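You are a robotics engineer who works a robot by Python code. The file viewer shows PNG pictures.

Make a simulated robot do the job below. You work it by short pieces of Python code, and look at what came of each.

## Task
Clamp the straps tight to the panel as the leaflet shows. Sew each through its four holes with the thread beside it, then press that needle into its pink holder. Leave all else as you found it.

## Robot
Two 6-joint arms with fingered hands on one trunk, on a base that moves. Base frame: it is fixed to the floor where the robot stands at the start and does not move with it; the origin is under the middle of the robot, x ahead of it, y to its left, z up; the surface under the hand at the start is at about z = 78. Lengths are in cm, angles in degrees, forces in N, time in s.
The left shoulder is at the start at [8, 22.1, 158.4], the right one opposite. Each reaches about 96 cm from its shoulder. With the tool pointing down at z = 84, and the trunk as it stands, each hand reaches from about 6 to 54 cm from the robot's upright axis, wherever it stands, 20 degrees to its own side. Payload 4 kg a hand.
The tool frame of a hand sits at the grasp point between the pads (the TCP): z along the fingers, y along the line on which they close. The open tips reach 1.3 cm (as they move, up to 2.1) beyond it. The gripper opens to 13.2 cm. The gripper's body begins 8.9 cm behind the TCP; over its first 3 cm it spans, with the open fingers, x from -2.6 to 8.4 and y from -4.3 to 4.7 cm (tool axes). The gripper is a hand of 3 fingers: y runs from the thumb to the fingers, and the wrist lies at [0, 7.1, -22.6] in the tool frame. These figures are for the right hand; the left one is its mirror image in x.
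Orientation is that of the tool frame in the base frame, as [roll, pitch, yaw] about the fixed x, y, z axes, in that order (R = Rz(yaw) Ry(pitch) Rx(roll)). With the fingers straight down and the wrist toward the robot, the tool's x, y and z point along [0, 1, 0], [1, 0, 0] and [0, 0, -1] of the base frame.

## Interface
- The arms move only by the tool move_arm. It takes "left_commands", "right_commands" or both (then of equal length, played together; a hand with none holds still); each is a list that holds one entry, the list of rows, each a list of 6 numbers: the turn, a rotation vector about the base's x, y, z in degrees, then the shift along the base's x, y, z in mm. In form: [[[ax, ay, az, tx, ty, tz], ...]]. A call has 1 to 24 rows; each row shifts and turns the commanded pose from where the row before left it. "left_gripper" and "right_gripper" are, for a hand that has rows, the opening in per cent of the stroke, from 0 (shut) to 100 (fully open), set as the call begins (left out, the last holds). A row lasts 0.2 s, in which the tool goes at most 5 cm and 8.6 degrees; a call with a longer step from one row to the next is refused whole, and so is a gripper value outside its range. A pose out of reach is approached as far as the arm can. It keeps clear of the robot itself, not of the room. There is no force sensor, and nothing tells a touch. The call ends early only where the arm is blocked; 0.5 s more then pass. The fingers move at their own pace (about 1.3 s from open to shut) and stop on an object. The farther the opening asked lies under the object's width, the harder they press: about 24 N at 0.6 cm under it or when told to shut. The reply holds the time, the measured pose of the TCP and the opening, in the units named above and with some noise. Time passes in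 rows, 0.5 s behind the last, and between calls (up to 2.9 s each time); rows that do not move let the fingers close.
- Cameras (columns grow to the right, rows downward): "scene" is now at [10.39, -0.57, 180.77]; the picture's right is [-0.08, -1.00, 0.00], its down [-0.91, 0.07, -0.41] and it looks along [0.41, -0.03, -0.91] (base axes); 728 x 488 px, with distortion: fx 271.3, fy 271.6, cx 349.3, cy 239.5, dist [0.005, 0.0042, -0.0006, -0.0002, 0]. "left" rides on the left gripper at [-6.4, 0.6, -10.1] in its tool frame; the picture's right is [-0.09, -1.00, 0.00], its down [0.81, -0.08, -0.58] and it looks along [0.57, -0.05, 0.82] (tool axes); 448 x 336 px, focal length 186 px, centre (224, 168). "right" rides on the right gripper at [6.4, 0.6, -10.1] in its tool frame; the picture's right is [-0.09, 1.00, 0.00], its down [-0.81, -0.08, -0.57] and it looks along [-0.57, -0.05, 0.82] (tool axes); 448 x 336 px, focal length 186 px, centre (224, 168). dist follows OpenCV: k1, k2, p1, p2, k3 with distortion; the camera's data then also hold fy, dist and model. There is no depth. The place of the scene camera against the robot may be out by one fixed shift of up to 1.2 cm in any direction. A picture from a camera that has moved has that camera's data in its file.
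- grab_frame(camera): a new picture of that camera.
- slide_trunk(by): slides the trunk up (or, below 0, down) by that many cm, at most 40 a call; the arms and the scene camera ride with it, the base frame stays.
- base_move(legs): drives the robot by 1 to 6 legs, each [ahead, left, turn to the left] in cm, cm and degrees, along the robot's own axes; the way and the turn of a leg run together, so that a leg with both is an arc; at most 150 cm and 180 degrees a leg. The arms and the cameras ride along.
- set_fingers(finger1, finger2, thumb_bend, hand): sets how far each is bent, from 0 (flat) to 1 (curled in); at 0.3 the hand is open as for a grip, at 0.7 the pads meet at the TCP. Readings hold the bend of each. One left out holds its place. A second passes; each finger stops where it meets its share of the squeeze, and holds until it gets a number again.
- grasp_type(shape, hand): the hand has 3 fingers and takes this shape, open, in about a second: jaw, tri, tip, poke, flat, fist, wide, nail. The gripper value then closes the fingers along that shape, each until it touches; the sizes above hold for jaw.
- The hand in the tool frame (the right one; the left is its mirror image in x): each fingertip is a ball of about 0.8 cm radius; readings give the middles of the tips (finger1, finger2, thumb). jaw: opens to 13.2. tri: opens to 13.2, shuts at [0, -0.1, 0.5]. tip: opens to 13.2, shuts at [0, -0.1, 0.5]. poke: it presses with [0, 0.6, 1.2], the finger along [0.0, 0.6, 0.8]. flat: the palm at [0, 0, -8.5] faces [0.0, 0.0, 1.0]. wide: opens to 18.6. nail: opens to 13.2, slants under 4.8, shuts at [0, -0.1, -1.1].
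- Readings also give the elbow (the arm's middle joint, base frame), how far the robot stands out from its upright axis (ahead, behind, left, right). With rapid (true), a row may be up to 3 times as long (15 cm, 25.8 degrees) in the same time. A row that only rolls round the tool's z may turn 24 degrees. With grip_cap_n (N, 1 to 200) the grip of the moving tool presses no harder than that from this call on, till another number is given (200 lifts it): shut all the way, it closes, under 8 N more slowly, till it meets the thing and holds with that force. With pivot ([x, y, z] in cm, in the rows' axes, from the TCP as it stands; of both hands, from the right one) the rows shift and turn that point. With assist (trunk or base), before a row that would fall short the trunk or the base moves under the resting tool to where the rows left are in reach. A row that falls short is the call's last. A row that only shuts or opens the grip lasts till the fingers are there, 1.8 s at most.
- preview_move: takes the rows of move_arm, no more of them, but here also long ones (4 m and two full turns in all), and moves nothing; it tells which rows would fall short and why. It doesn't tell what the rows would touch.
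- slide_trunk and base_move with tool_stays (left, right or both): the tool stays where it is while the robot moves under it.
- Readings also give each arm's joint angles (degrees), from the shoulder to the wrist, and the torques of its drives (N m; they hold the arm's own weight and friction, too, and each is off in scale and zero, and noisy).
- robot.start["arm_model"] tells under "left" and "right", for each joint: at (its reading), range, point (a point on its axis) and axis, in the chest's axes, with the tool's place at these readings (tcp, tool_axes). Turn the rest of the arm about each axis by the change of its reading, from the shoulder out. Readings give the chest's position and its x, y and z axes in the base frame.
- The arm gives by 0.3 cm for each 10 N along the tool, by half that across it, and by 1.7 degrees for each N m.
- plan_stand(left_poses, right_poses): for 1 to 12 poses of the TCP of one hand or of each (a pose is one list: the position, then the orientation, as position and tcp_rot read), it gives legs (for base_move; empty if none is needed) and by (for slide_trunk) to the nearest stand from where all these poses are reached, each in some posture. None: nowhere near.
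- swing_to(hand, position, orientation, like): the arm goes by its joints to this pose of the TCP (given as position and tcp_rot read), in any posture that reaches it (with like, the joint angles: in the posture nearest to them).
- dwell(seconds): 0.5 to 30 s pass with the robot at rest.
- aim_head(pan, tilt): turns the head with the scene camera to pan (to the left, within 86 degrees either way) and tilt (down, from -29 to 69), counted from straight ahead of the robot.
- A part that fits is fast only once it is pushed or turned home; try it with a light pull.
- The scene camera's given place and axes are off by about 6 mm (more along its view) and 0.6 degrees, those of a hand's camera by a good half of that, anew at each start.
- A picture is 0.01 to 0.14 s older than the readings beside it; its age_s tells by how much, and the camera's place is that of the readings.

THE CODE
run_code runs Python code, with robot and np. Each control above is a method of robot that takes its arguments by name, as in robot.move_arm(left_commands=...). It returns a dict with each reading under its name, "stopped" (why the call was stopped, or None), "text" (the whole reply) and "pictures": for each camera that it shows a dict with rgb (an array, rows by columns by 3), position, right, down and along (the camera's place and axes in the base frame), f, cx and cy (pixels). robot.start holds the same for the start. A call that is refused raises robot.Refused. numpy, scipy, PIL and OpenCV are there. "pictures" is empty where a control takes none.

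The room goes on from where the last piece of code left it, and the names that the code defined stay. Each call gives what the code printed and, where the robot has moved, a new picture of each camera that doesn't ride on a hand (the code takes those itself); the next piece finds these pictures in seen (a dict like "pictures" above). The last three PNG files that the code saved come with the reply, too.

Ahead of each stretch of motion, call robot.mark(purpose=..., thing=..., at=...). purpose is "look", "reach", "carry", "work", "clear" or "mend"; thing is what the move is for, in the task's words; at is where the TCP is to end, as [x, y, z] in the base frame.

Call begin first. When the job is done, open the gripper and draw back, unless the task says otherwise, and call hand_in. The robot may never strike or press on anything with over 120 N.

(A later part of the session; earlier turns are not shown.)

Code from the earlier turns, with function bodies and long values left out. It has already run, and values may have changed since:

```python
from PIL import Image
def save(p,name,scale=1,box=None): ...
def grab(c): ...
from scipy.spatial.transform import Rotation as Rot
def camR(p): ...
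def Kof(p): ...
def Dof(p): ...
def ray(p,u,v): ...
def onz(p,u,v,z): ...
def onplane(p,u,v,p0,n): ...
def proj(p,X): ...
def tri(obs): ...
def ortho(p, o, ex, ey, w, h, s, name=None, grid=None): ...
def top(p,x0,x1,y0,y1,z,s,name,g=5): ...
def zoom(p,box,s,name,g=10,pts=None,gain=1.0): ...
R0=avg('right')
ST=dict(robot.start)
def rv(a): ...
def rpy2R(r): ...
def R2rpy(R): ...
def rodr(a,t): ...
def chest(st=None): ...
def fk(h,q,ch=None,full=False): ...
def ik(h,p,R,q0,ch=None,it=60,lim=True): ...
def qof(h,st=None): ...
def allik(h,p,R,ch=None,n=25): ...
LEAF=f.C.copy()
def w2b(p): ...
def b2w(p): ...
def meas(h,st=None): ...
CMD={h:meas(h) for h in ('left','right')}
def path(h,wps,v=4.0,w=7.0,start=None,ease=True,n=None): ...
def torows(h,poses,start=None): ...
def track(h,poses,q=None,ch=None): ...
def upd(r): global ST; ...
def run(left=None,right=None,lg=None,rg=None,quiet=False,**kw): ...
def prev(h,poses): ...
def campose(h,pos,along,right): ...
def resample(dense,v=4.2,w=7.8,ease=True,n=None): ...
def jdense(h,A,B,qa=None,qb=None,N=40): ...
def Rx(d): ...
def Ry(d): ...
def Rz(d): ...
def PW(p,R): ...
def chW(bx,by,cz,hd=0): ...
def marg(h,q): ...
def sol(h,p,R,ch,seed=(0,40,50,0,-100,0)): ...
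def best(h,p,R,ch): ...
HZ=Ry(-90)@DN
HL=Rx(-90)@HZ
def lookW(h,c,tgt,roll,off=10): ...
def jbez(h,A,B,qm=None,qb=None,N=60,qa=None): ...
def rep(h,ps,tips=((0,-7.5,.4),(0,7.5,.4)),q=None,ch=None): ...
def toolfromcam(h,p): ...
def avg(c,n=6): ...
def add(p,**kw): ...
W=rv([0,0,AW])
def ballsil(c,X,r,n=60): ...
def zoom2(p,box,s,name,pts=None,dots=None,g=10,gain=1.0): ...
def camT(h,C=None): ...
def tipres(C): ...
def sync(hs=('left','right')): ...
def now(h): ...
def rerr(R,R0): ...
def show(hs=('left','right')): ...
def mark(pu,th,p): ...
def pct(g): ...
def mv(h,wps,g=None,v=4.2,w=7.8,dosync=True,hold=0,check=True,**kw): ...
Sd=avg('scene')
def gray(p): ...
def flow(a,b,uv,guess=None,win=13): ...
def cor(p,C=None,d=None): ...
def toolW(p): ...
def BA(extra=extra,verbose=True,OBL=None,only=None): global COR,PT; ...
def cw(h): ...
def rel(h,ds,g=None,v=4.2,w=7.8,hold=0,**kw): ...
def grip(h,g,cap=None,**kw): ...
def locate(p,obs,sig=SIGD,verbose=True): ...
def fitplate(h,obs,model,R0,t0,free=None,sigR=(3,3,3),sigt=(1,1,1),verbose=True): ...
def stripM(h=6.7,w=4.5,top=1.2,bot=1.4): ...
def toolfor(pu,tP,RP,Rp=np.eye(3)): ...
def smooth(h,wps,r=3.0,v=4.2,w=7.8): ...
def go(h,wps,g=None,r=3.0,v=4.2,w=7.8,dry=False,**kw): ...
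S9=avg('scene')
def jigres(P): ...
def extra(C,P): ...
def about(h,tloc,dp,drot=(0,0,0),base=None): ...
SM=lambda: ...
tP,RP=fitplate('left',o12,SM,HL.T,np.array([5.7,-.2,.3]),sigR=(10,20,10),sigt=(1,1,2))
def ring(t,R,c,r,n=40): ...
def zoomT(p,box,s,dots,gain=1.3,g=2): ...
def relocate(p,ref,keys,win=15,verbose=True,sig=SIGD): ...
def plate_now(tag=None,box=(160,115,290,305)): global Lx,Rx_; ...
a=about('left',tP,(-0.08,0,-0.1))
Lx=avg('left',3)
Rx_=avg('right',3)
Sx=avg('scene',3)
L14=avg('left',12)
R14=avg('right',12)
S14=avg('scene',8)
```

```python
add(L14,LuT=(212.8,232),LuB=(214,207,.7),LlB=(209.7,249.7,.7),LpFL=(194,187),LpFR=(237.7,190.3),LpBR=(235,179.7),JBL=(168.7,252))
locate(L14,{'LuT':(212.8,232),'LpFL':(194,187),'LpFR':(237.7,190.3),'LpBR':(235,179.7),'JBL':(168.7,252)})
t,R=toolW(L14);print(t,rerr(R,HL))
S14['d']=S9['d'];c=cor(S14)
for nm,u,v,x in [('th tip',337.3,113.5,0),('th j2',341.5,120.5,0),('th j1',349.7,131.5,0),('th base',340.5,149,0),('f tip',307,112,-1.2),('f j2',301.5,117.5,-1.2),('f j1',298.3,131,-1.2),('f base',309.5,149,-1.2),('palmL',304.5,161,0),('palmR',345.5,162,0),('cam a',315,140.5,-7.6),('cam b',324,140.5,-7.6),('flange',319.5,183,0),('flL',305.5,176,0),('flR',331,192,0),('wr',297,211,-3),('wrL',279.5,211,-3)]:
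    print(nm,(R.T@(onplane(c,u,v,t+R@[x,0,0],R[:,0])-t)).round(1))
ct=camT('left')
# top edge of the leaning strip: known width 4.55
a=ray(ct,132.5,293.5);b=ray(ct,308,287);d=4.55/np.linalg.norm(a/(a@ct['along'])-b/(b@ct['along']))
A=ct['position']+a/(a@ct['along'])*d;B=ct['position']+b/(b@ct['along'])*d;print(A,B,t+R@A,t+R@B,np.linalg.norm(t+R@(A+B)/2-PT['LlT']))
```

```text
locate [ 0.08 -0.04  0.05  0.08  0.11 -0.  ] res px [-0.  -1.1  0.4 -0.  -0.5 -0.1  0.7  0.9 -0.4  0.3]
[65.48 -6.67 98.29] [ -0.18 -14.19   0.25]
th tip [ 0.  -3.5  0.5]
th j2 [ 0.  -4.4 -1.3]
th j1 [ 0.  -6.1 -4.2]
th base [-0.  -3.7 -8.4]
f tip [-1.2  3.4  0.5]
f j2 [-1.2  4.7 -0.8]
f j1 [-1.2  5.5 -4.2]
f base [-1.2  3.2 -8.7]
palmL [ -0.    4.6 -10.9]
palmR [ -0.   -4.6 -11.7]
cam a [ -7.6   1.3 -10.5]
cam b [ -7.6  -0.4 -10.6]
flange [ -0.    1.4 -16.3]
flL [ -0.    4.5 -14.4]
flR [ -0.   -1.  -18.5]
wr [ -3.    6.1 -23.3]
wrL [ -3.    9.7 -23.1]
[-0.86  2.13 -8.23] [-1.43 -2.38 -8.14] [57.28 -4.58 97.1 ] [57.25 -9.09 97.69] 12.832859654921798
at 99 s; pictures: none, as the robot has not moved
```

```python
def caps(a,b,r,r2=None,n=None):
    a=np.array(a,float);b=np.array(b,float);n=n or max(2,int(np.linalg.norm(b-a)/(0.6*r))+1)
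    return [np.r_[a+(b-a)*s,r+(0 if r2 is None else (r2-r)*s)] for s in np.linspace(0,1,n)]
def finger(x,y,sg):
    ys=[.8,3.5,7.4];j1=(np.interp(y,ys,[3.9,5.6,7.7]),np.interp(y,ys,[-3.6,-4.2,-5.0]));j2=(np.interp(y,ys,[2.2,4.6,7.9]),np.interp(y,ys,[-.9,-1.1,-1.4]))
    P=[(x,sg*3.3,-8.6),(x,sg*j1[0],j1[1]),(x,sg*j2[0],j2[1]),(x,sg*y,.48)]
    return caps(P[0],P[1],1.15)+caps(P[1],P[2],1.1,.9)+caps(P[2],P[3],.85,.8)
def handS(h,gap,tipskip=0):
    y=gap/2+.82;S=finger(1.2,y,1)+finger(-1.2,y,1)+finger(0,y,-1)
    for z in (-11,-12.5): S+=caps((0,-1.9,z),(0,1.9,z),2.8)
    S+=caps((0,0,-14),(0,5,-20),3.3)+caps((-1.5,7.1,-22.6),(1.5,7.1,-22.6),4.6)+caps((3,.6,-11.5),(6.9,.6,-10.5),1.0,1.5)
    S=np.array(S)
    if h=='left': S[:,0]*=-1
    return S
def place(S,p,R): return np.c_[S[:,:3]@R.T+p,S[:,3]]
def armS(h,q,ch=None):
    P=b2w(fk(h,q,ch,True)[2]);return np.array(caps(P[2],P[4],5,4)+caps(P[1],P[2],6.5,5.5))
def sdbox(S,lo,hi):
    c=(np.array(lo)+hi)/2;e=(np.array(hi)-lo)/2;d=np.abs(S[:,:3]-c)-e
    return (np.linalg.norm(np.maximum(d,0),axis=1)+np.minimum(d.max(1),0)-S[:,3])
ENV={'table':((39.3,-46,73),(100,150,78)),'jigbase':((64.7,-24.7,78),(74,-.7,79.7)),'postL':((68.75,-8.7,79),(70.8,-4.7,94.4)),'postR':((68.75,-20.7,79),(70.8,-16.7,94.4)),'bar':((68.8,-17,81),(70.8,-8,84.3)),
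 'pinLu':((65.4,-7,92.2),(69,-6.4,92.8)),'pinLl':((65.4,-7,87.2),(69,-6.4,87.8)),'pinRu':((65.4,-19,92.2),(69,-18.4,92.8)),'pinRl':((65.4,-19,87.2),(69,-18.4,87.8)),
 'holdL':((58,1.2,78),(61.5,4.7,81.4)),'holdR':((58,-29.8,78),(61.4,-26.4,81.4)),'bobL':((60.8,-3.6,78),(63.2,-1.2,81.8)),'bobR':((60.8,-24.2,78),(63.2,-21.8,81.8)),'shelf':((75.5,-47,78),(90,0,92.7))}
def sdleaf(S):
    L=b2w(LEAF);up=(L[0]-L[3]);H=np.linalg.norm(up);up/=H;rt=L[2]-L[3];Wd=np.linalg.norm(rt);rt/=Wd;n=np.cross(rt,up)
    X=(S[:,:3]-L[3])@np.array([rt,up,n]).T
    return sdbox(np.c_[X,S[:,3]],(0,0,-3),(Wd,H,0))
def envclear(S,skip=()):
    d={k:sdbox(S,*v).min() for k,v in ENV.items() if k not in skip};d['leaf']=sdleaf(S).min()
    k=min(d,key=d.get);return d[k],k
def ssclear(A,B): return (np.linalg.norm(A[:,None,:3]-B[None,:,:3],axis=2)-A[:,None,3]-B[None,:,3]).min()
print(b2w(LEAF),b2w(onz(Sd,299.5,103.5,92.5)))
tl,Rl=toolW(L14);LS=[place(handS('left',5.5),tl,Rl),place(handS('left',4.2),tl+[3.2,0,0],Rl)]
LA=armS('left',qof('left'))
HS=handS('right',0);res=[]
def pusher(R,c,S=HS):
    P=place(S,np.zeros(3),R);tips=np.array([[1.2,.82,.48],[-1.2,.82,.48],[0,-.82,.48]])@R.T;i=np.argmax(tips[:,0])
    return np.array(c)-np.array([tips[i,0]+.8,tips[i,1],0])
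for yaw in range(20,81,10):
  for pit in (-10,0,10,20):
    for roll in range(-180,180,15):
        R=Rz(yaw)@Ry(pit)@Rx(roll)@HZ;cl=[]
        for X,ls in ((62.6,LS[0]),(65.2,LS[0]),(68.45,LS[1])):
            p=pusher(R,(X,-7.2,90));S=place(HS,p,R);e=envclear(S,('postL','pinLu','pinLl'))
            cl+=[(e[0],e[1]),(ssclear(S,ls),'left'),(ssclear(S,LA),'larm')]
        pin=envclear(S,('postL',))
        m=min(cl)
        if m[0]>0.3:
            q,e=ik('right',*PW(p,R),qof('right'),lim=False);res.append((round(m[0],1),m[1],round(pin[0],1),yaw,pit,roll,q.round(0).tolist(),round(marg('right',q))))
res.sort(key=lambda x:-x[0])
for x in [x for x in res if x[-1]>3][:25]: print(x)
```

```text
[[ 92.84  -2.91 118.42]
 [ 93.15 -44.95 118.42]
 [ 77.72 -45.07  92.54]
 [ 77.41  -3.03  92.54]] [76.64 -0.85 92.5 ]
(np.float64(2.1), 'pinRu', np.float64(-0.7), 50, 0, -120, [-16.0, 0.0, 101.0, 20.0, 8.0, -135.0], 37)
(np.float64(1.6), 'left', np.float64(-0.8), 40, 0, -120, [-22.0, -1.0, 102.0, -114.0, -20.0, -5.0], 45)
(np.float64(1.4), 'left', np.float64(0.0), 50, 0, 75, [-3.0, 14.0, 93.0, 79.0, -88.0, 6.0], 27)
(np.float64(1.4), 'left', np.float64(0.2), 50, 0, 90, [-3.0, 14.0, 90.0, 89.0, -87.0, 14.0], 28)
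(np.float64(1.3), 'table', np.float64(-0.8), 40, 0, -135, [-21.0, -0.0, 99.0, 30.0, 22.0, -162.0], 10)
(np.float64(1.3), 'table', np.float64(-0.5), 50, 0, -135, [-15.0, 1.0, 97.0, -11.0, 19.0, -115.0], 50)
(np.float64(1.3), 'pinRl', np.float64(-0.3), 60, -10, 45, [-2.0, 16.0, 89.0, 71.0, -91.0, -28.0], 24)
(np.float64(1.2), 'left', np.float64(-0.2), 50, 0, -105, [-17.0, -0.0, 104.0, -57.0, -8.0, -46.0], 43)
(np.float64(1.1), 'left', np.float64(0.1), 50, -10, -90, [-18.0, -0.0, 101.0, -73.0, -9.0, -12.0], 46)
(np.float64(1.0), 'left', np.float64(-0.4), 50, 10, -120, [-16.0, 1.0, 107.0, -9.0, -7.0, -111.0], 40)
(np.float64(1.0), 'left', np.float64(-0.4), 60, -10, 30, [-3.0, 14.0, 93.0, 63.0, -86.0, -36.0], 29)
(np.float64(0.9), 'left', np.float64(0.2), 40, 0, 90, [-6.0, 8.0, 97.0, 86.0, -74.0, 16.0], 41)
(np.float64(0.9), 'left', np.float64(-0.1), 50, 10, 75, [-4.0, 16.0, 97.0, 73.0, -93.0, 18.0], 22)
(np.float64(0.9), 'left', np.float64(-0.4), 60, 0, 45, [-2.0, 18.0, 93.0, 64.0, -97.0, -18.0], 18)
(np.float64(0.8), 'left', np.float64(-1.1), 30, 0, -135, [-27.0, 0.0, 99.0, -128.0, -32.0, -8.0], 36)
(np.float64(0.8), 'left', np.float64(-0.6), 30, 0, -120, [-29.0, 0.0, 101.0, -107.0, -35.0, -16.0], 46)
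(np.float64(0.8), 'left', np.float64(0.2), 40, -10, -90, [-24.0, -1.0, 101.0, -85.0, -25.0, -2.0], 46)
(np.float64(0.8), 'left', np.float64(-0.5), 40, 10, -135, [-20.0, -1.0, 106.0, -109.0, -10.0, -27.0], 41)
(np.float64(0.8), 'left', np.float64(-0.2), 50, -10, 60, [-3.0, 12.0, 92.0, 77.0, -83.0, -14.0], 32)
(np.float64(0.8), 'pinRl', np.float64(-0.1), 60, -10, 60, [-1.0, 17.0, 84.0, 80.0, -94.0, -19.0], 21)
(np.float64(0.8), 'pinRu', np.float64(-0.3), 60, 0, 60, [-2.0, 19.0, 89.0, 73.0, -99.0, -8.0], 16)
(np.float64(0.7), 'left', np.float64(-0.2), 40, 0, -105, [-24.0, -1.0, 105.0, -81.0, -23.0, -25.0], 42)
(np.float64(0.6), 'left', np.float64(0.3), 30, -10, -90, [-30.0, 1.0, 100.0, -90.0, -41.0, -1.0], 47)
(np.float64(0.6), 'pinRu', np.float64(0.0), 60, 0, 75, [-1.0, 19.0, 85.0, 82.0, -99.0, 2.0], 16)
(np.float64(0.6), 'pinRu', np.float64(0.2), 60, 0, 90, [-1.0, 20.0, 81.0, 92.0, -98.0, 11.0], 17)
at 99 s; pictures: none, as the robot has not moved
```

```python
mark('mend','first backing strip',(60,-8,90))
r=upd(robot.grasp_type(shape='poke',hand='right'));print(r['right_fingertips'],r['right_bend'],r['right_finger_gap'],r['right_position']);show(['right'])
Rx_=avg('right',3);Sx=avg('scene',3)
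save(Rx_,'a.png',2.5);zoom(Sx,(400,70,560,170),7,'b.png',gain=1.2)
```

```text
[[1.23, 1.42, -2.09], [-1.23, 1.45, -2.13], [-0.04, 2.76, -1.19]] [0.74, 0.74, 0.71] 0.0 [50.09, -46.98, 97.11]
right W [ 60.52 -32.45  97.02] err [-0.16 -0.14 -0.03] rot err [ 0.1   0.04 -0.1 ] gap 0.0 q [  21.6   25.9  116.5   31.9 -110.  -118.4]
at 100 s; pictures: scene, a.png, b.png
```

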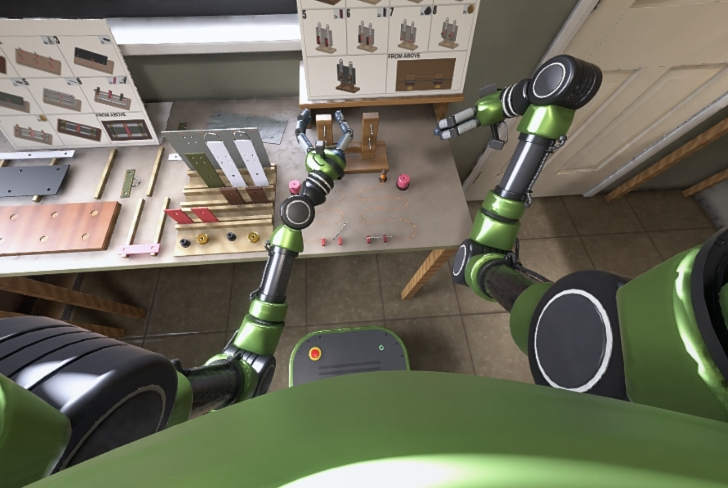

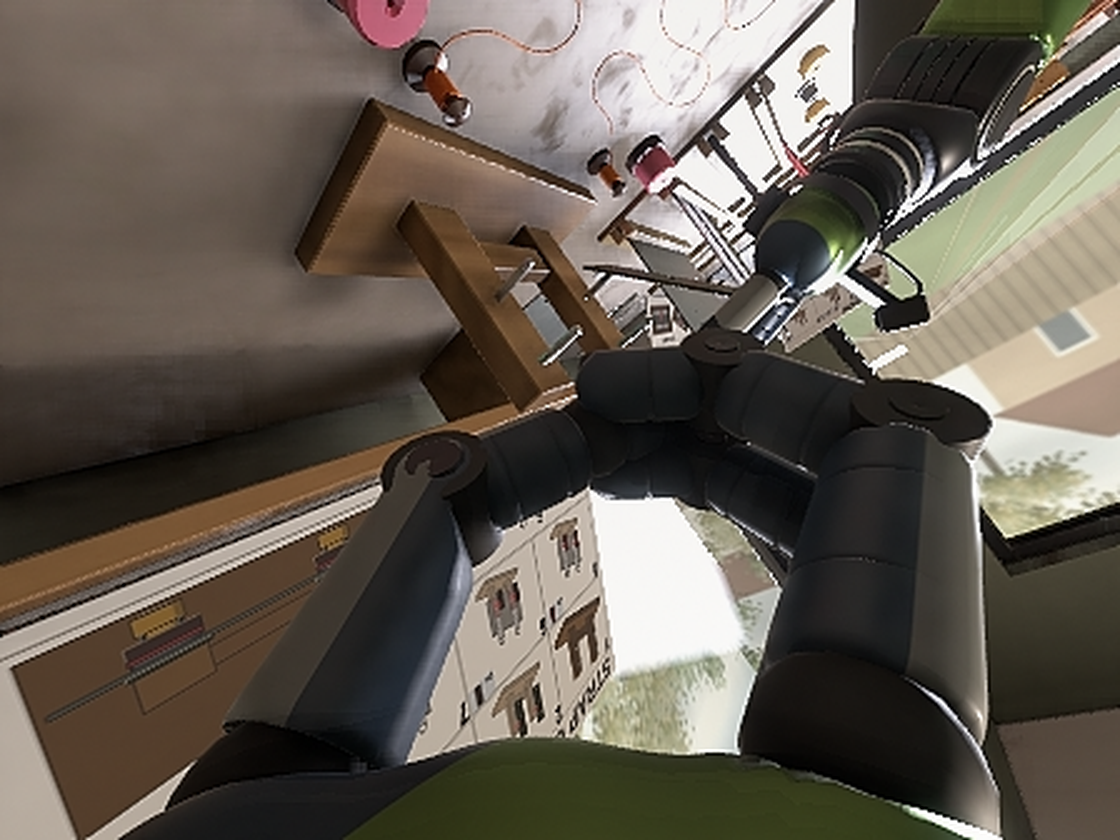

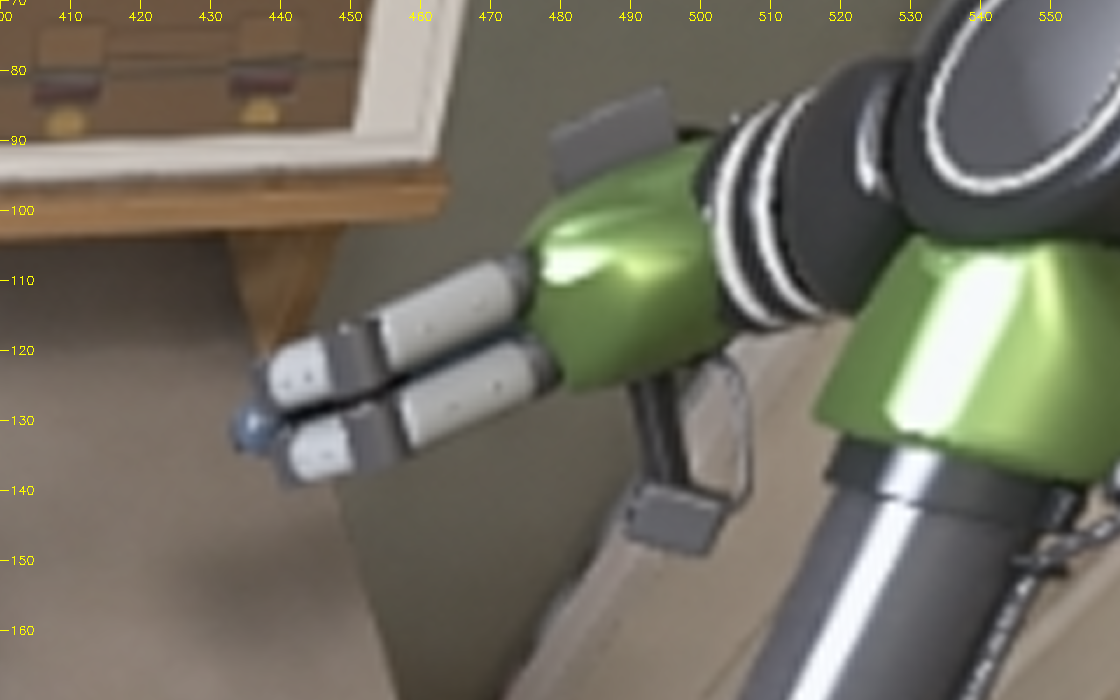

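```python
Rx_=avg('right',3);Sx=avg('scene',3)
ct=camT('right')
zoomT(Rx_,(60,100,420,320),4,np.vstack([ballsil(ct,np.array(x),.8) for x in ([0,.1,.55],[0,2.76,-1.19],[1.23,1.42,-2.09])]),g=20,gain=2).astype(np.uint8)
Image.fromarray(zoomT(Rx_,(60,100,420,320),4,np.vstack([ballsil(ct,np.array(x),.8) for x in ([0,.1,.55],[0,2.76,-1.19],[1.23,1.42,-2.09])]),g=20,gain=2)).save('a.png')
zoom(Sx,(400,70,560,170),7,'b.png',gain=1.2)
```

```text
at 103 s; pictures: a.png, b.png
```

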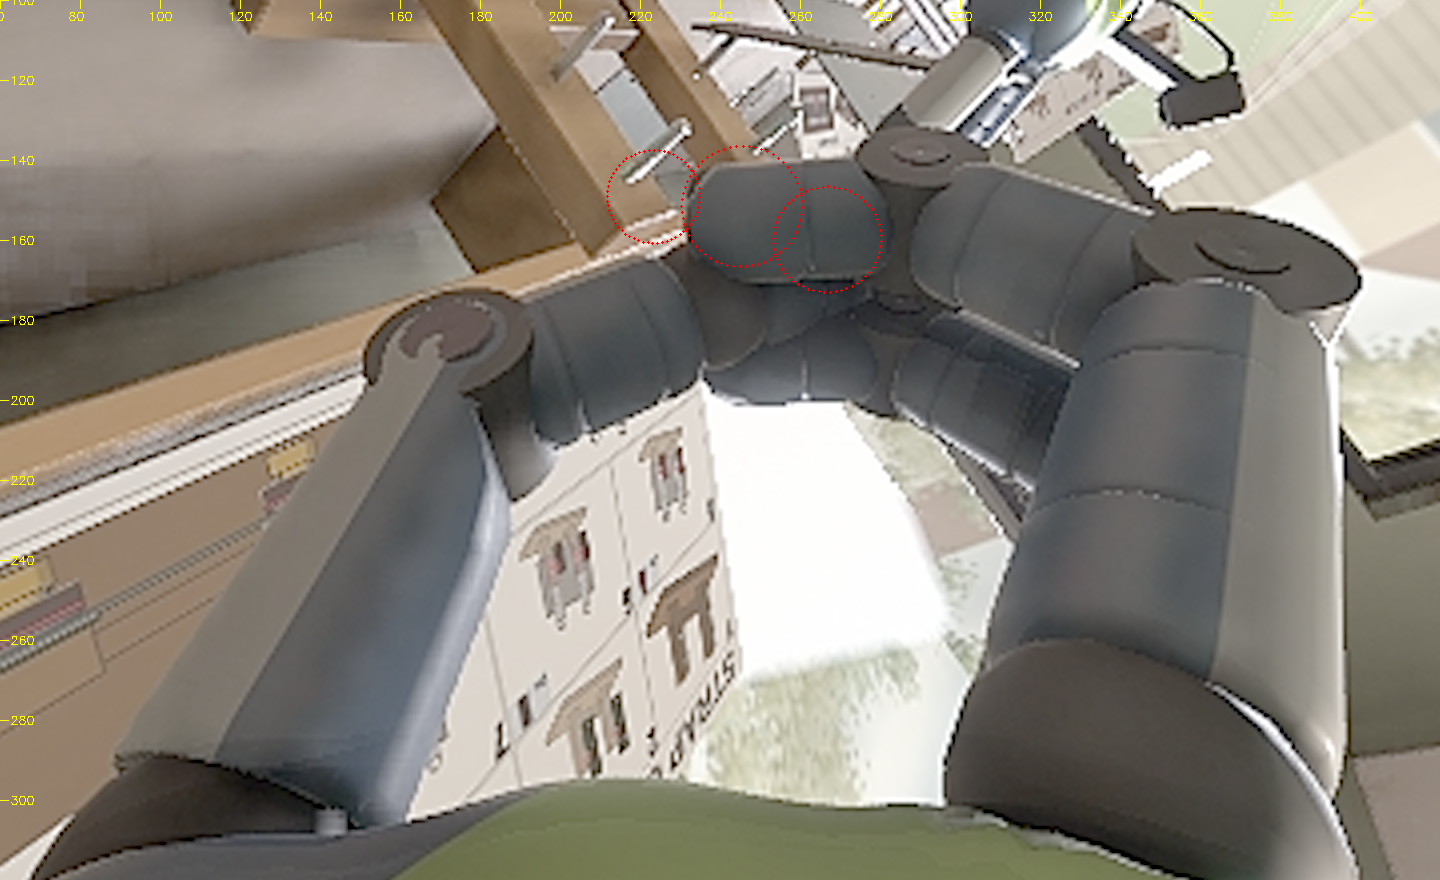

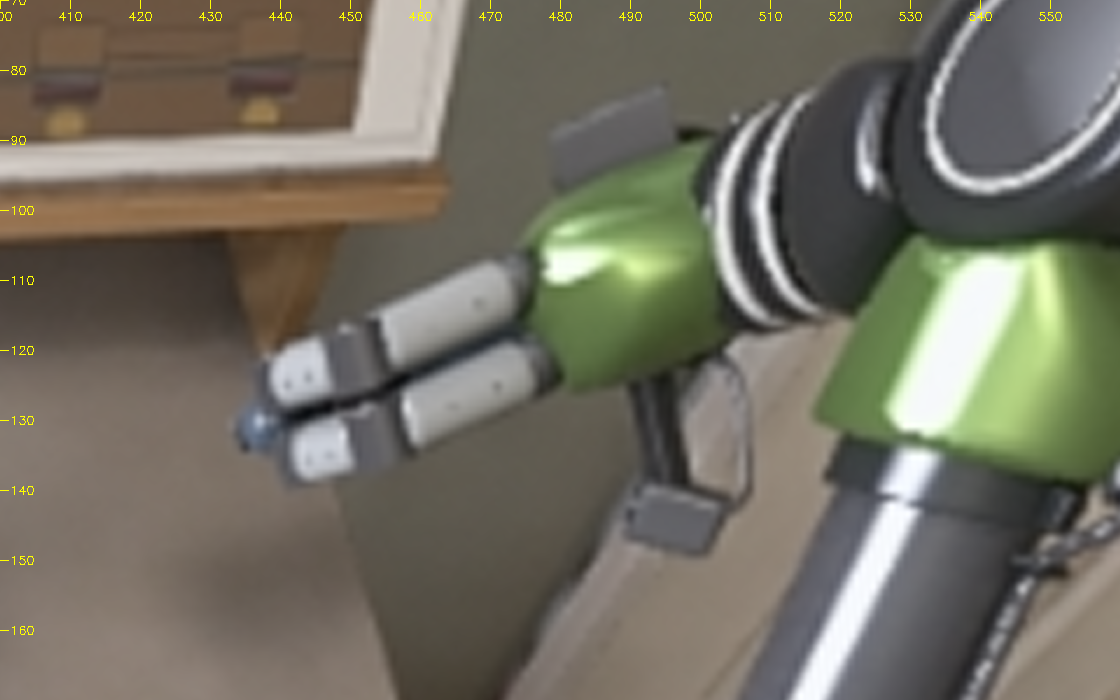

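```python
res=[]
for gap in (0,):
 HS=handS('right',gap)
 for yaw in range(20,46,4):
  for pit in (-15,-10,-5,0,5):
    for roll in list(range(-140,-70,8))+list(range(50,130,8)):
      for Z in (89.5,90):
        R=Rz(yaw)@Ry(pit)@Rx(roll)@HZ;cl=[]
        for X,ls in ((62.0,LS[0]),(65.2,LS[0]),(68.45,LS[1])):
            p=pusher(R,(X,-6.9,Z));S=place(HS,p,R);e=envclear(S,('postL','pinLu','pinLl'))
            cl+=[(e[0],e[1]),(ssclear(S,ls),'left'),(ssclear(S,LA),'larm')]
        pin=envclear(S,('postL',))
        m=min(cl)
        if m[0]>0.5 and pin[0]>-0.1:
            q,e=ik('right',*PW(p,R),[-10,5,95,80*np.sign(roll),-60,0],lim=False);res.append((float(round(m[0],1)),m[1],float(round(pin[0],1)),yaw,pit,roll,Z,q.round(0).tolist(),round(marg('right',q))))
res.sort(key=lambda x:-x[0])
for x in [x for x in res if x[-1]>3 and x[5]>0][:14]: print(x)
for x in [x for x in res if x[-1]>3 and x[5]<0][:14]: print(x)
```

```text
(1.2, 'left', 0.2, 40, -5, 90, 90, [-6.0, 8.0, 94.0, 90.0, -73.0, 8.0], 42)
(1.1, 'left', 0.1, 44, -5, 82, 90, [-5.0, 10.0, 93.0, 86.0, -79.0, 5.0], 36)
(1.1, 'holdR', 0.2, 44, -5, 90, 90, [-5.0, 10.0, 91.0, 91.0, -78.0, 8.0], 37)
(1.0, 'table', 0.2, 32, -10, 98, 90, [-9.0, 5.0, 93.0, 100.0, -62.0, 2.0], 53)
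(1.0, 'left', 0.1, 36, -10, 90, 90, [-8.0, 6.0, 93.0, 94.0, -67.0, 1.0], 48)
(1.0, 'holdR', 0.2, 36, -10, 98, 90, [-8.0, 7.0, 91.0, 101.0, -67.0, 3.0], 48)
(0.9, 'left', 0.0, 40, -10, 82, 90, [-6.0, 8.0, 93.0, 89.0, -72.0, -2.0], 43)
(0.9, 'left', 0.1, 44, 0, 82, 90, [-5.0, 11.0, 96.0, 82.0, -80.0, 12.0], 35)
(0.9, 'left', 0.2, 44, 0, 90, 90, [-5.0, 11.0, 94.0, 87.0, -79.0, 15.0], 36)
(0.8, 'left', 0.1, 44, -10, 74, 89.5, [-5.0, 9.0, 92.0, 85.0, -77.0, -7.0], 38)
(0.7, 'left', 0.2, 36, -5, 90, 90, [-7.0, 6.0, 96.0, 89.0, -67.0, 9.0], 48)
(0.7, 'holdR', -0.1, 40, -10, 82, 89.5, [-6.0, 8.0, 92.0, 90.0, -72.0, -3.0], 43)
(0.7, 'left', 0.0, 40, -5, 98, 90, [-6.0, 8.0, 92.0, 96.0, -72.0, 11.0], 43)
(0.7, 'left', 0.2, 40, 0, 90, 90, [-6.0, 9.0, 97.0, 85.0, -74.0, 16.0], 41)
(1.3, 'left', -0.1, 24, -5, -108, 89.5, [-33.0, 2.0, 97.0, -103.0, -49.0, -9.0], 50)
(1.3, 'table', -0.1, 28, -5, -108, 89.5, [-31.0, 1.0, 98.0, -103.0, -43.0, -8.0], 49)
(1.2, 'left', 0.4, 24, -10, -92, 89.5, [-34.0, 3.0, 96.0, -94.0, -51.0, 1.0], 51)
(1.2, 'left', 0.1, 44, -10, -92, 89.5, [-22.0, -1.0, 100.0, -90.0, -19.0, 2.0], 47)
(1.1, 'left', 0.4, 28, -10, -92, 89.5, [-32.0, 1.0, 98.0, -93.0, -45.0, 1.0], 49)
(1.1, 'left', 0.3, 32, -10, -92, 89.5, [-29.0, 1.0, 99.0, -93.0, -38.0, 1.0], 48)
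(1.1, 'left', 0.3, 36, -10, -92, 89.5, [-27.0, -0.0, 99.0, -92.0, -32.0, 2.0], 48)
(1.1, 'left', 0.0, 36, -5, -108, 90, [-26.0, -0.0, 100.0, -103.0, -30.0, -5.0], 47)
(1.1, 'left', 0.2, 40, -10, -92, 89.5, [-24.0, -0.0, 100.0, -91.0, -26.0, 2.0], 47)
(1.1, 'left', -0.0, 40, -5, -100, 89.5, [-24.0, -1.0, 101.0, -91.0, -25.0, -8.0], 46)
(1.0, 'table', 0.0, 24, -5, -116, 90, [-33.0, 2.0, 96.0, -110.0, -48.0, -10.0], 51)
(1.0, 'table', -0.0, 28, -5, -116, 90, [-31.0, 1.0, 97.0, -111.0, -42.0, -7.0], 50)
(1.0, 'left', 0.2, 28, -5, -108, 90, [-31.0, 1.0, 99.0, -102.0, -43.0, -9.0], 48)
(1.0, 'left', 0.1, 28, -5, -100, 89.5, [-32.0, 1.0, 99.0, -94.0, -44.0, -9.0], 48)
at 103 s; pictures: none, as the robot has not moved
```

```python
RPU=Rz(38)@Ry(-6)@Rx(90)@HZ
HS=handS('right',0)
top=np.array([57.25,-6.83,97.4]);piv=np.array([65.3,-6.7,87.5])
PLS=np.array(sum([caps(piv+[0,y,0]+(piv-top)*.1,top+[0,y,0],.2,n=30) for y in np.linspace(-2.1,2.1,9)],[]))
def audit(h,ps,gap,others=(),skip=(),every=1,q=None):
    Q,E=track(h,ps,q);S0_=handS(h,gap)
    for (p,R),q,e in list(zip(ps,Q,E))[::every]:
        S=place(S0_,b2w(p),W.T@R);A=armS(h,q)
        print(b2w(p).round(1),q.round(0),round(e,1),'env %.1f %s'%envclear(np.vstack([S,A]),skip),[round(float(ssclear(np.vstack([S,A]),o)),1) for o in others])
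pre=pusher(RPU,(60.9,-6.8,90));print(pre)
mid=(pre+[-2.5,-9,0],RPU)
d=jbez('right',CMD['right'],PW(*mid),qb=np.array([0,5,95,90,-70,8.]))
ps=resample(d+[PW(mid[0]+(pre-mid[0])*s,RPU) for s in np.linspace(.1,1,10)],v=3.5)
audit('right',ps,3,[LS[0],LA,PLS])
```

```text
[59.12 -6.52 90.  ]
[ 60.7 -31.2  97. ] [  21.   25.  115.   33. -108. -115.] 0.0 env 9.2 table [15.2, 29.6, 19.6]
[ 60.7 -29.1  97.1] [  20.   23.  115.   37. -107. -108.] 0.0 env 9.5 table [13.3, 27.8, 17.8]
[ 60.7 -27.2  97.2] [  19.   22.  115.   40. -106. -102.] 0.0 env 8.8 pinRu [11.7, 26.2, 16.1]
[ 60.6 -25.5  97.4] [  19.   20.  114.   43. -104.  -95.] 0.0 env 7.3 pinRu [10.4, 24.9, 14.5]
[ 60.5 -24.1  97.6] [  18.   18.  114.   46. -103.  -88.] 0.0 env 6.1 pinRu [9.2, 23.9, 13.1]
[ 60.4 -22.8  97.9] [  17.   16.  114.   49. -102.  -82.] 0.0 env 5.4 pinRu [8.2, 23.1, 12.1]
[ 60.3 -21.8  98. ] [  16.   14.  114.   52. -100.  -75.] 0.0 env 4.9 pinRu [7.3, 22.5, 11.2]
[ 60.2 -20.9  98.2] [ 16.  13. 114.  55. -99. -69.] 0.0 env 4.7 pinRu [6.2, 22.0, 10.6]
[ 60.1 -20.1  98.2] [ 15.  11. 114.  58. -98. -63.] 0.0 env 4.6 pinRu [5.3, 21.7, 9.7]
[ 60.1 -19.5  98.2] [ 14.  10. 113.  61. -97. -57.] 0.0 env 4.8 pinRu [4.6, 21.3, 8.9]
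[ 60. -19.  98.] [ 14.   8. 113.  64. -95. -51.] 0.0 env 5.1 pinRu [4.0, 20.6, 8.1]
[ 59.9 -18.6  97.7] [ 13.   6. 113.  67. -94. -45.] 0.0 env 5.4 pinRu [3.5, 19.7, 7.5]
[ 59.8 -18.2  97.4] [ 12.   5. 113.  70. -93. -39.] 0.0 env 5.7 pinRu [3.2, 18.9, 6.9]
[ 59.7 -17.9  96.9] [ 12.   3. 113.  73. -92. -34.] 0.0 env 6.0 pinRu [3.0, 17.9, 6.4]
[ 59.5 -17.6  96.3] [ 11.   2. 113.  75. -91. -28.] 0.0 env 5.3 pinRu [3.0, 16.9, 6.0]
[ 59.3 -17.4  95.6] [ 10.   0. 113.  78. -90. -22.] 0.0 env 4.7 pinRu [3.0, 16.0, 5.7]
[ 59.  -17.1  94.8] [ 10.  -1. 112.  81. -88. -17.] 0.0 env 4.2 pinRu [3.2, 15.1, 5.5]
[ 58.7 -16.8  93.9] [  9.  -3. 112.  83. -87. -11.] 0.0 env 4.0 pinRu [3.5, 14.2, 5.4]
[ 58.2 -16.5  92.9] [  8.  -4. 112.  86. -86.  -6.] 0.0 env 4.3 pinRu [3.5, 13.5, 5.4]
[ 57.7 -16.2  91.9] [  8.  -6. 112.  88. -85.  -1.] 0.0 env 4.9 pinRu [3.4, 12.7, 5.6]
[ 57.2 -15.8  90.8] [  7.  -7. 112.  91. -84.   5.] 0.0 env 4.3 table [3.4, 12.0, 6.0]
[ 56.8 -14.8  90. ] [  5.  -8. 111.  93. -82.   9.] 0.0 env 3.5 table [3.0, 11.0, 5.9]
[ 57.7 -11.5  90. ] [ -0.  -7. 110.  91. -76.   9.] 0.0 env 3.5 table [1.8, 8.8, 3.8]
[58.7 -8.2 90. ] [ -6.  -5. 109.  90. -71.   9.] 0.0 env 3.5 table [0.9, 7.2, 0.7]
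[59.1 -6.5 90. ] [ -8.  -4. 107.  90. -68.   9.] 0.0 env 3.5 table [1.0, 6.7, 0.1]
at 103 s; pictures: none, as the robot has not moved
```

```python
pre=pusher(RPU,(60.2,-7.0,90))
ps=resample(d+[PW(mid[0]+(pre-mid[0])*s,RPU) for s in np.linspace(.1,1,10)],v=3.0)
audit('right',ps[-4:],0,[LS[0],LA,PLS],q=np.array([5,-8,111,93,-82,9.]))
mark('mend','first backing strip',pre)
r=upd(robot.grasp_type(shape='jaw',hand='right'));print(r['right_fingertips'])
r=run(right=ps,rg=2,grip_cap_n=10);print(r['right_fingertips'])
R15=avg('right');L15=avg('left',3)
save(R15,'a.png',3);zoom(L15,(60,100,400,336),3,'b.png',20)
```

```text
[ 56.9 -14.1  90. ] [  4.  -8. 111.  92. -81.   9.] 0.0 env 3.5 table [3.2, 11.3, 5.6]
[ 57.5 -11.1  90. ] [ -1.  -7. 111.  91. -76.   9.] 0.0 env 3.5 table [1.9, 9.3, 3.1]
[58.1 -8.2 90. ] [ -6.  -6. 109.  90. -71.   9.] 0.0 env 3.5 table [0.9, 7.7, 1.6]
[58.4 -6.7 90. ] [ -8.  -5. 109.  90. -69.   9.] 0.0 env 3.5 table [0.9, 7.0, 1.4]
[[1.23, 7.1, 0.57], [-1.19, 7.05, 0.57], [0.04, -7.25, 0.6]]
t 111.1
right W [58.41 -6.8  89.98] err [-0.01 -0.08 -0.02] rot err [-0.22  0.29 -0.02] gap 0.26 q [ -8.6  -6.  109.9  89.4 -68.2   9.4]
[[1.2, 0.94, 0.44], [-1.22, 1.08, 0.49], [-0.04, -1.03, 0.4]]
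at 111 s; pictures: scene, a.png, b.png
```

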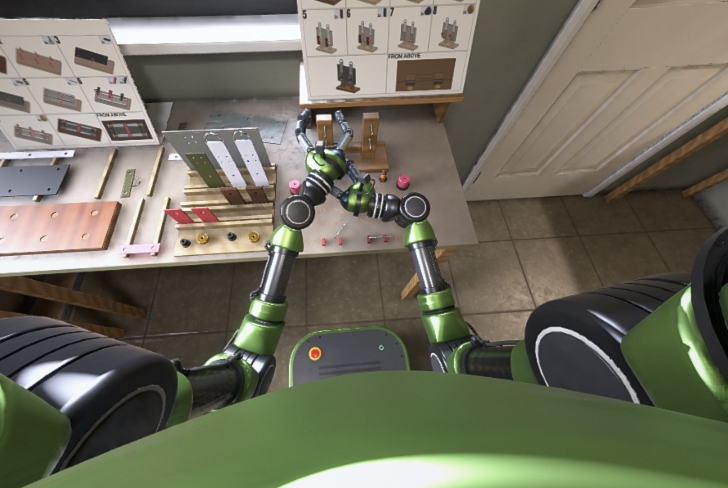

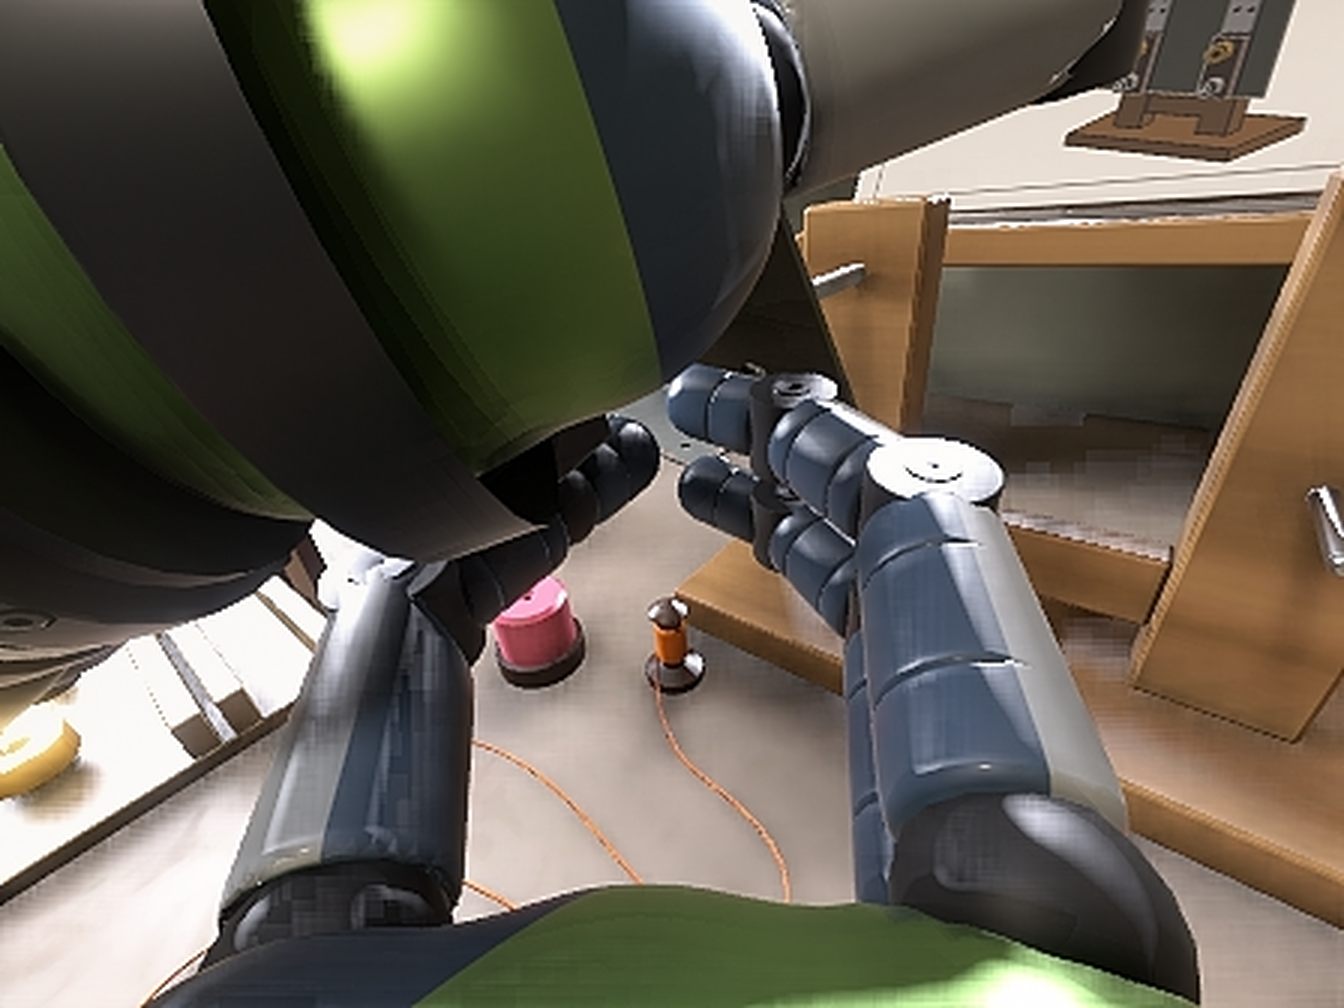

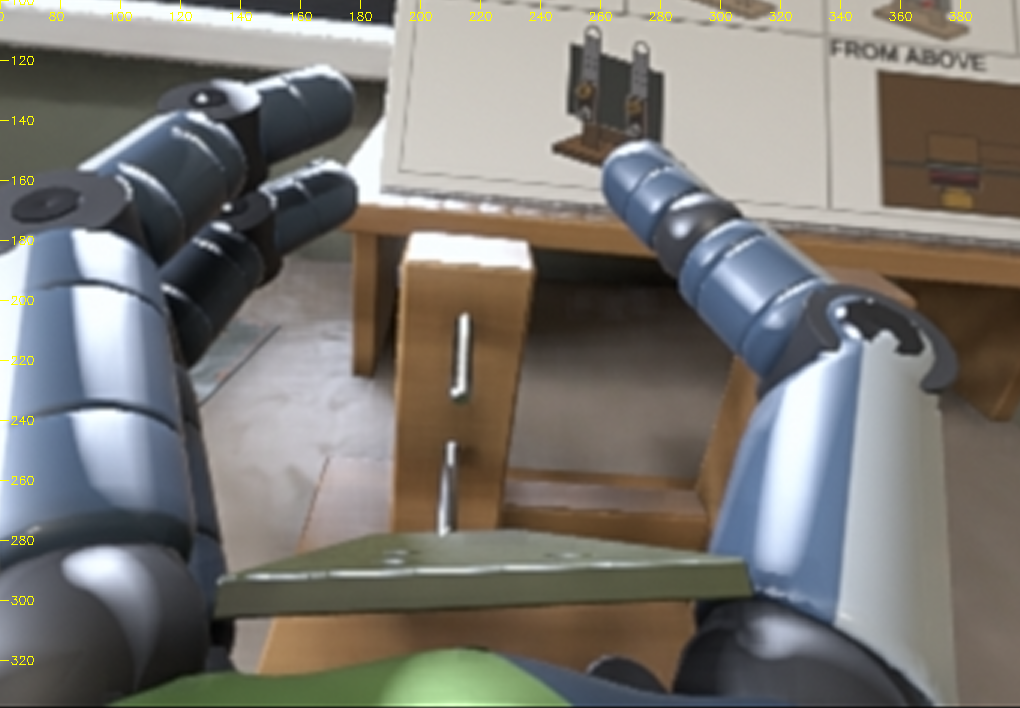

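```python
mark('mend','first backing strip',cw('right')[0]+[3.3,0,0])
r=rel('right',[(3.3,0.05,0)],v=0.45)
R15=avg('right',3);L15=avg('left',3)
zoom(R15,(120,20,400,260),4,'a.png',20,gain=1.3);zoom(L15,(100,100,380,336),4,'b.png',20,gain=1.2)
```

```text
t 113.5
right W [61.64 -6.84 89.96] err [-0.08 -0.16 -0.04] rot err [-0.18  0.26 -0.13] gap 0.26 q [ -7.8  -1.1 104.7  89.7 -69.    9. ]
at 114 s; pictures: scene, a.png, b.png
```

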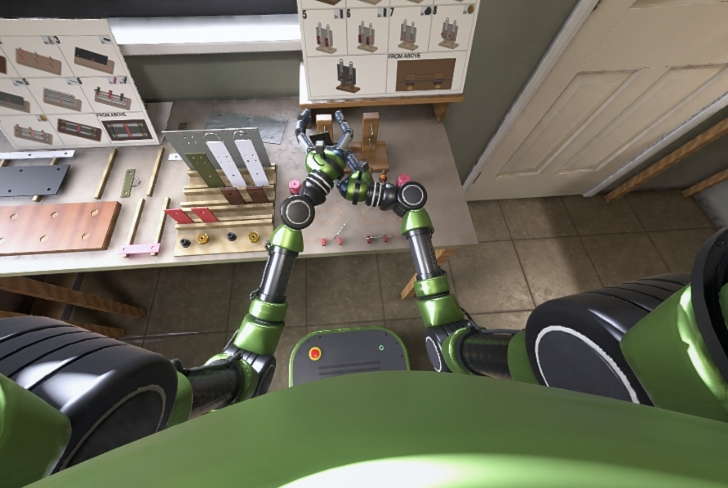

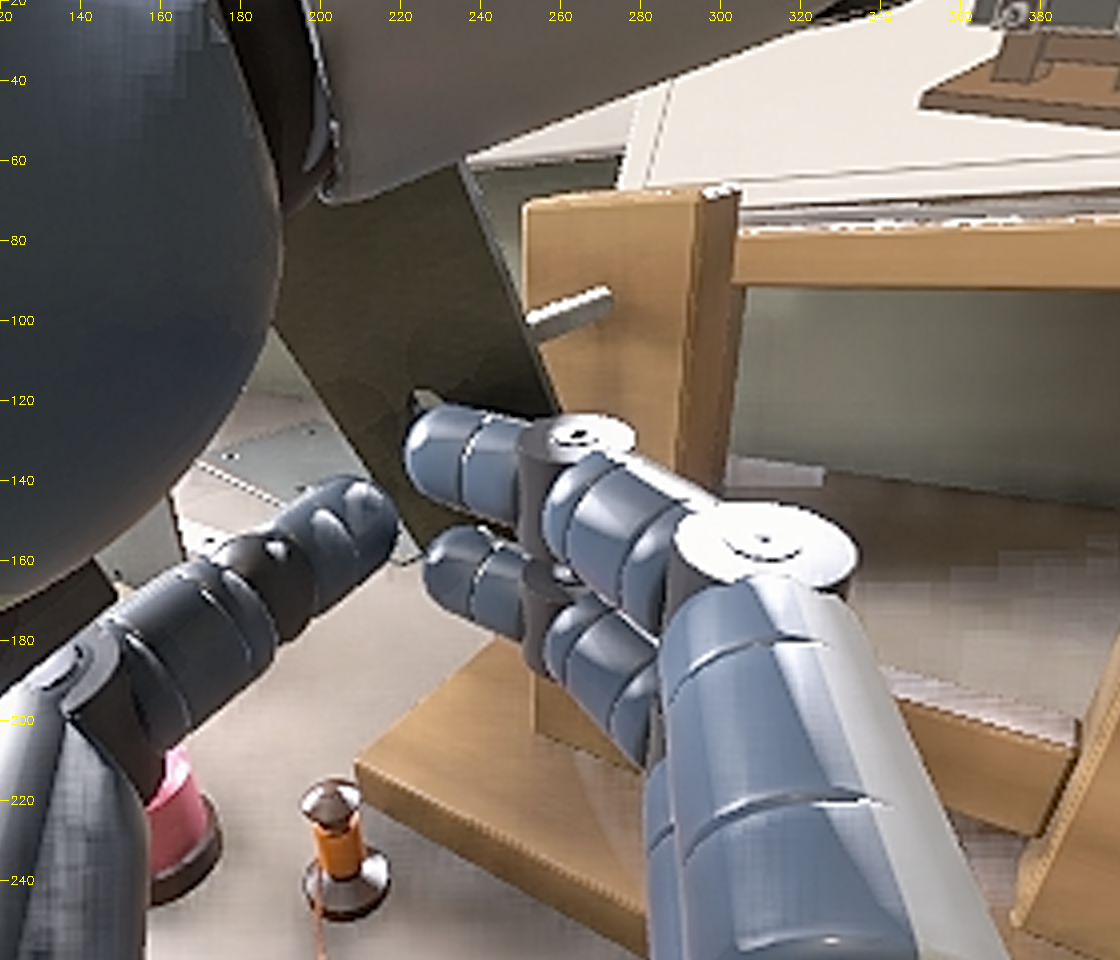

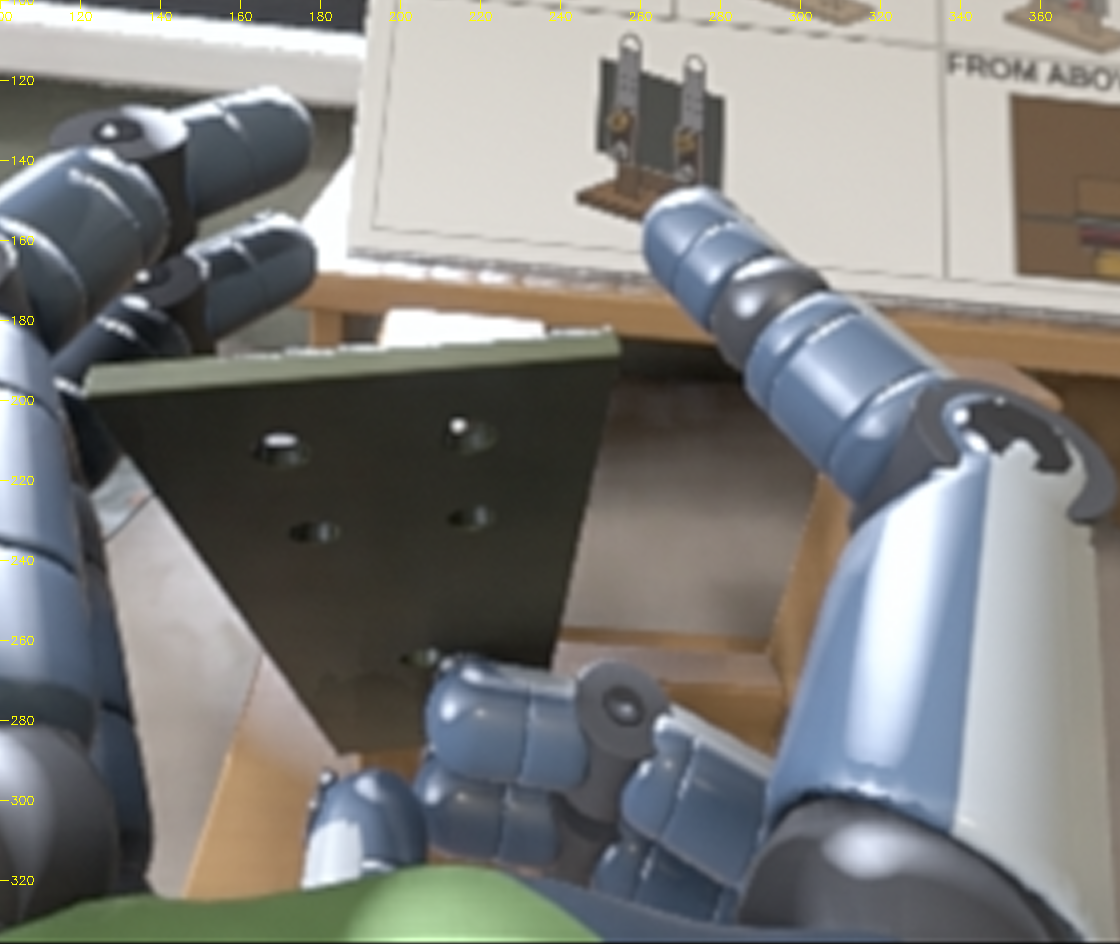

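```python
o=dict(a=(170.5,212,1),b=(217.5,208.7,1),c=(178.5,232.7,.8),d=(217.7,229,.8),u=(205,264.5,.8),TL=(121.8,195.5,1),TR=(254.3,186.3,1),BL=(184.3,288.3,.8))
tq,Rq=fitplate('left',o,SM,HL.T,np.array([5.7,-.2,-3]),sigR=(20,30,30),sigt=(2,2,3))
t,R=toolW(L14);print('u',t+R@tq,'l',t+R@(tq+Rq@[0,0,-5]),Rot.from_matrix(R@Rq).as_euler('zyx',degrees=True))
print('edges at grip height (tool)',tq+Rq@[.13,2.27,5.8],tq+Rq@[.13,-2.27,5.8])
p,Rr_=cw('right');print('balls',[p+Rr_@np.array(x) for x in ST['right_fingertips']])
for dy,dx,dz in ((0,0,0),(.7,0,0),(.7,.8,0),(.5,1.4,0),(.7,.8,-.3)): print(ssclear(place(HS,p+[dx,dy,dz],Rr_),LS[0]))
```

```text
t [ 5.79  0.36 -3.91] rot [ -5.49 -11.68   6.06] free [] sd [0.05 0.03 0.04 0.25 0.26 0.67] 
res {'a': [-0.0, 0.8], 'b': [-0.6, 0.4], 'c': [-0.1, -0.0], 'd': [-0.1, 0.3], 'u': [0.1, -0.3], 'TL': [0.4, -0.4], 'TR': [0.4, -0.6], 'BL': [0.0, 0.1]}
u [63.11 -6.35 91.72] l [65.31 -6.77 87.25] [  4.48 -26.09  -5.46]
edges at grip height (tool) [ 0.35  3.11 -5.2 ] [-0.12 -1.39 -4.77]
balls [array([62.54, -7.22, 91.24]), array([62.87, -7.15, 88.84]), array([61.4 , -5.62, 90.  ])]
1.114633762641069
0.41855590397214915
0.4545085692603603
0.5997010338134521
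0.4492773381661195
at 114 s; pictures: none, as the robot has not moved
```

```python
pl,Rl_=cw('left');print(pl,rerr(Rl_,HL))
Lt=(np.array([63.2,-6.55,98.05]),Rx(.3)@Ry(-10.5)@HL)
Rt=(p+[1.3,-0.1,0],Rr_)
for s in np.linspace(0,1,5): print(ssclear(place(HS,p+s*(Rt[0]-p),Rr_),place(handS('left',5.5),pl+s*(Lt[0]-pl),rv(s*np.radians(rerr(Lt[1],Rl_)))@Rl_)))
mark('mend','first backing strip',Lt[0])
r=run(left=path('left',[PW(*Lt)],n=8),right=path('right',[PW(*Rt)],n=6))
R15=avg('right',3);L15=avg('left',4)
zoom(R15,(120,20,400,260),4,'a.png',20,gain=1.3);zoom(L15,(140,100,320,320),5,'b.png',10,gain=1.3)
```

```text
[65.47 -6.63 98.23] [  0.19 -14.25   0.18]
1.1875858567021282
1.2449004024985708
1.279839111218596
1.4706412291621884
1.3253616243164301
t 115.5
left W [63.22 -6.4  98.18] err [0.02 0.15 0.13] rot err [-0.35 -0.22  0.12] gap 5.52 q [-22.5  -6.3 120.5  51.7 -23.9  36.6]
right W [62.86 -6.81 90.02] err [-0.16 -0.03  0.02] rot err [-0.06  0.36 -0.03] gap 0.25 q [ -7.3   0.8 102.6  89.8 -69.4   8.9]
at 116 s; pictures: scene, a.png, b.png
```

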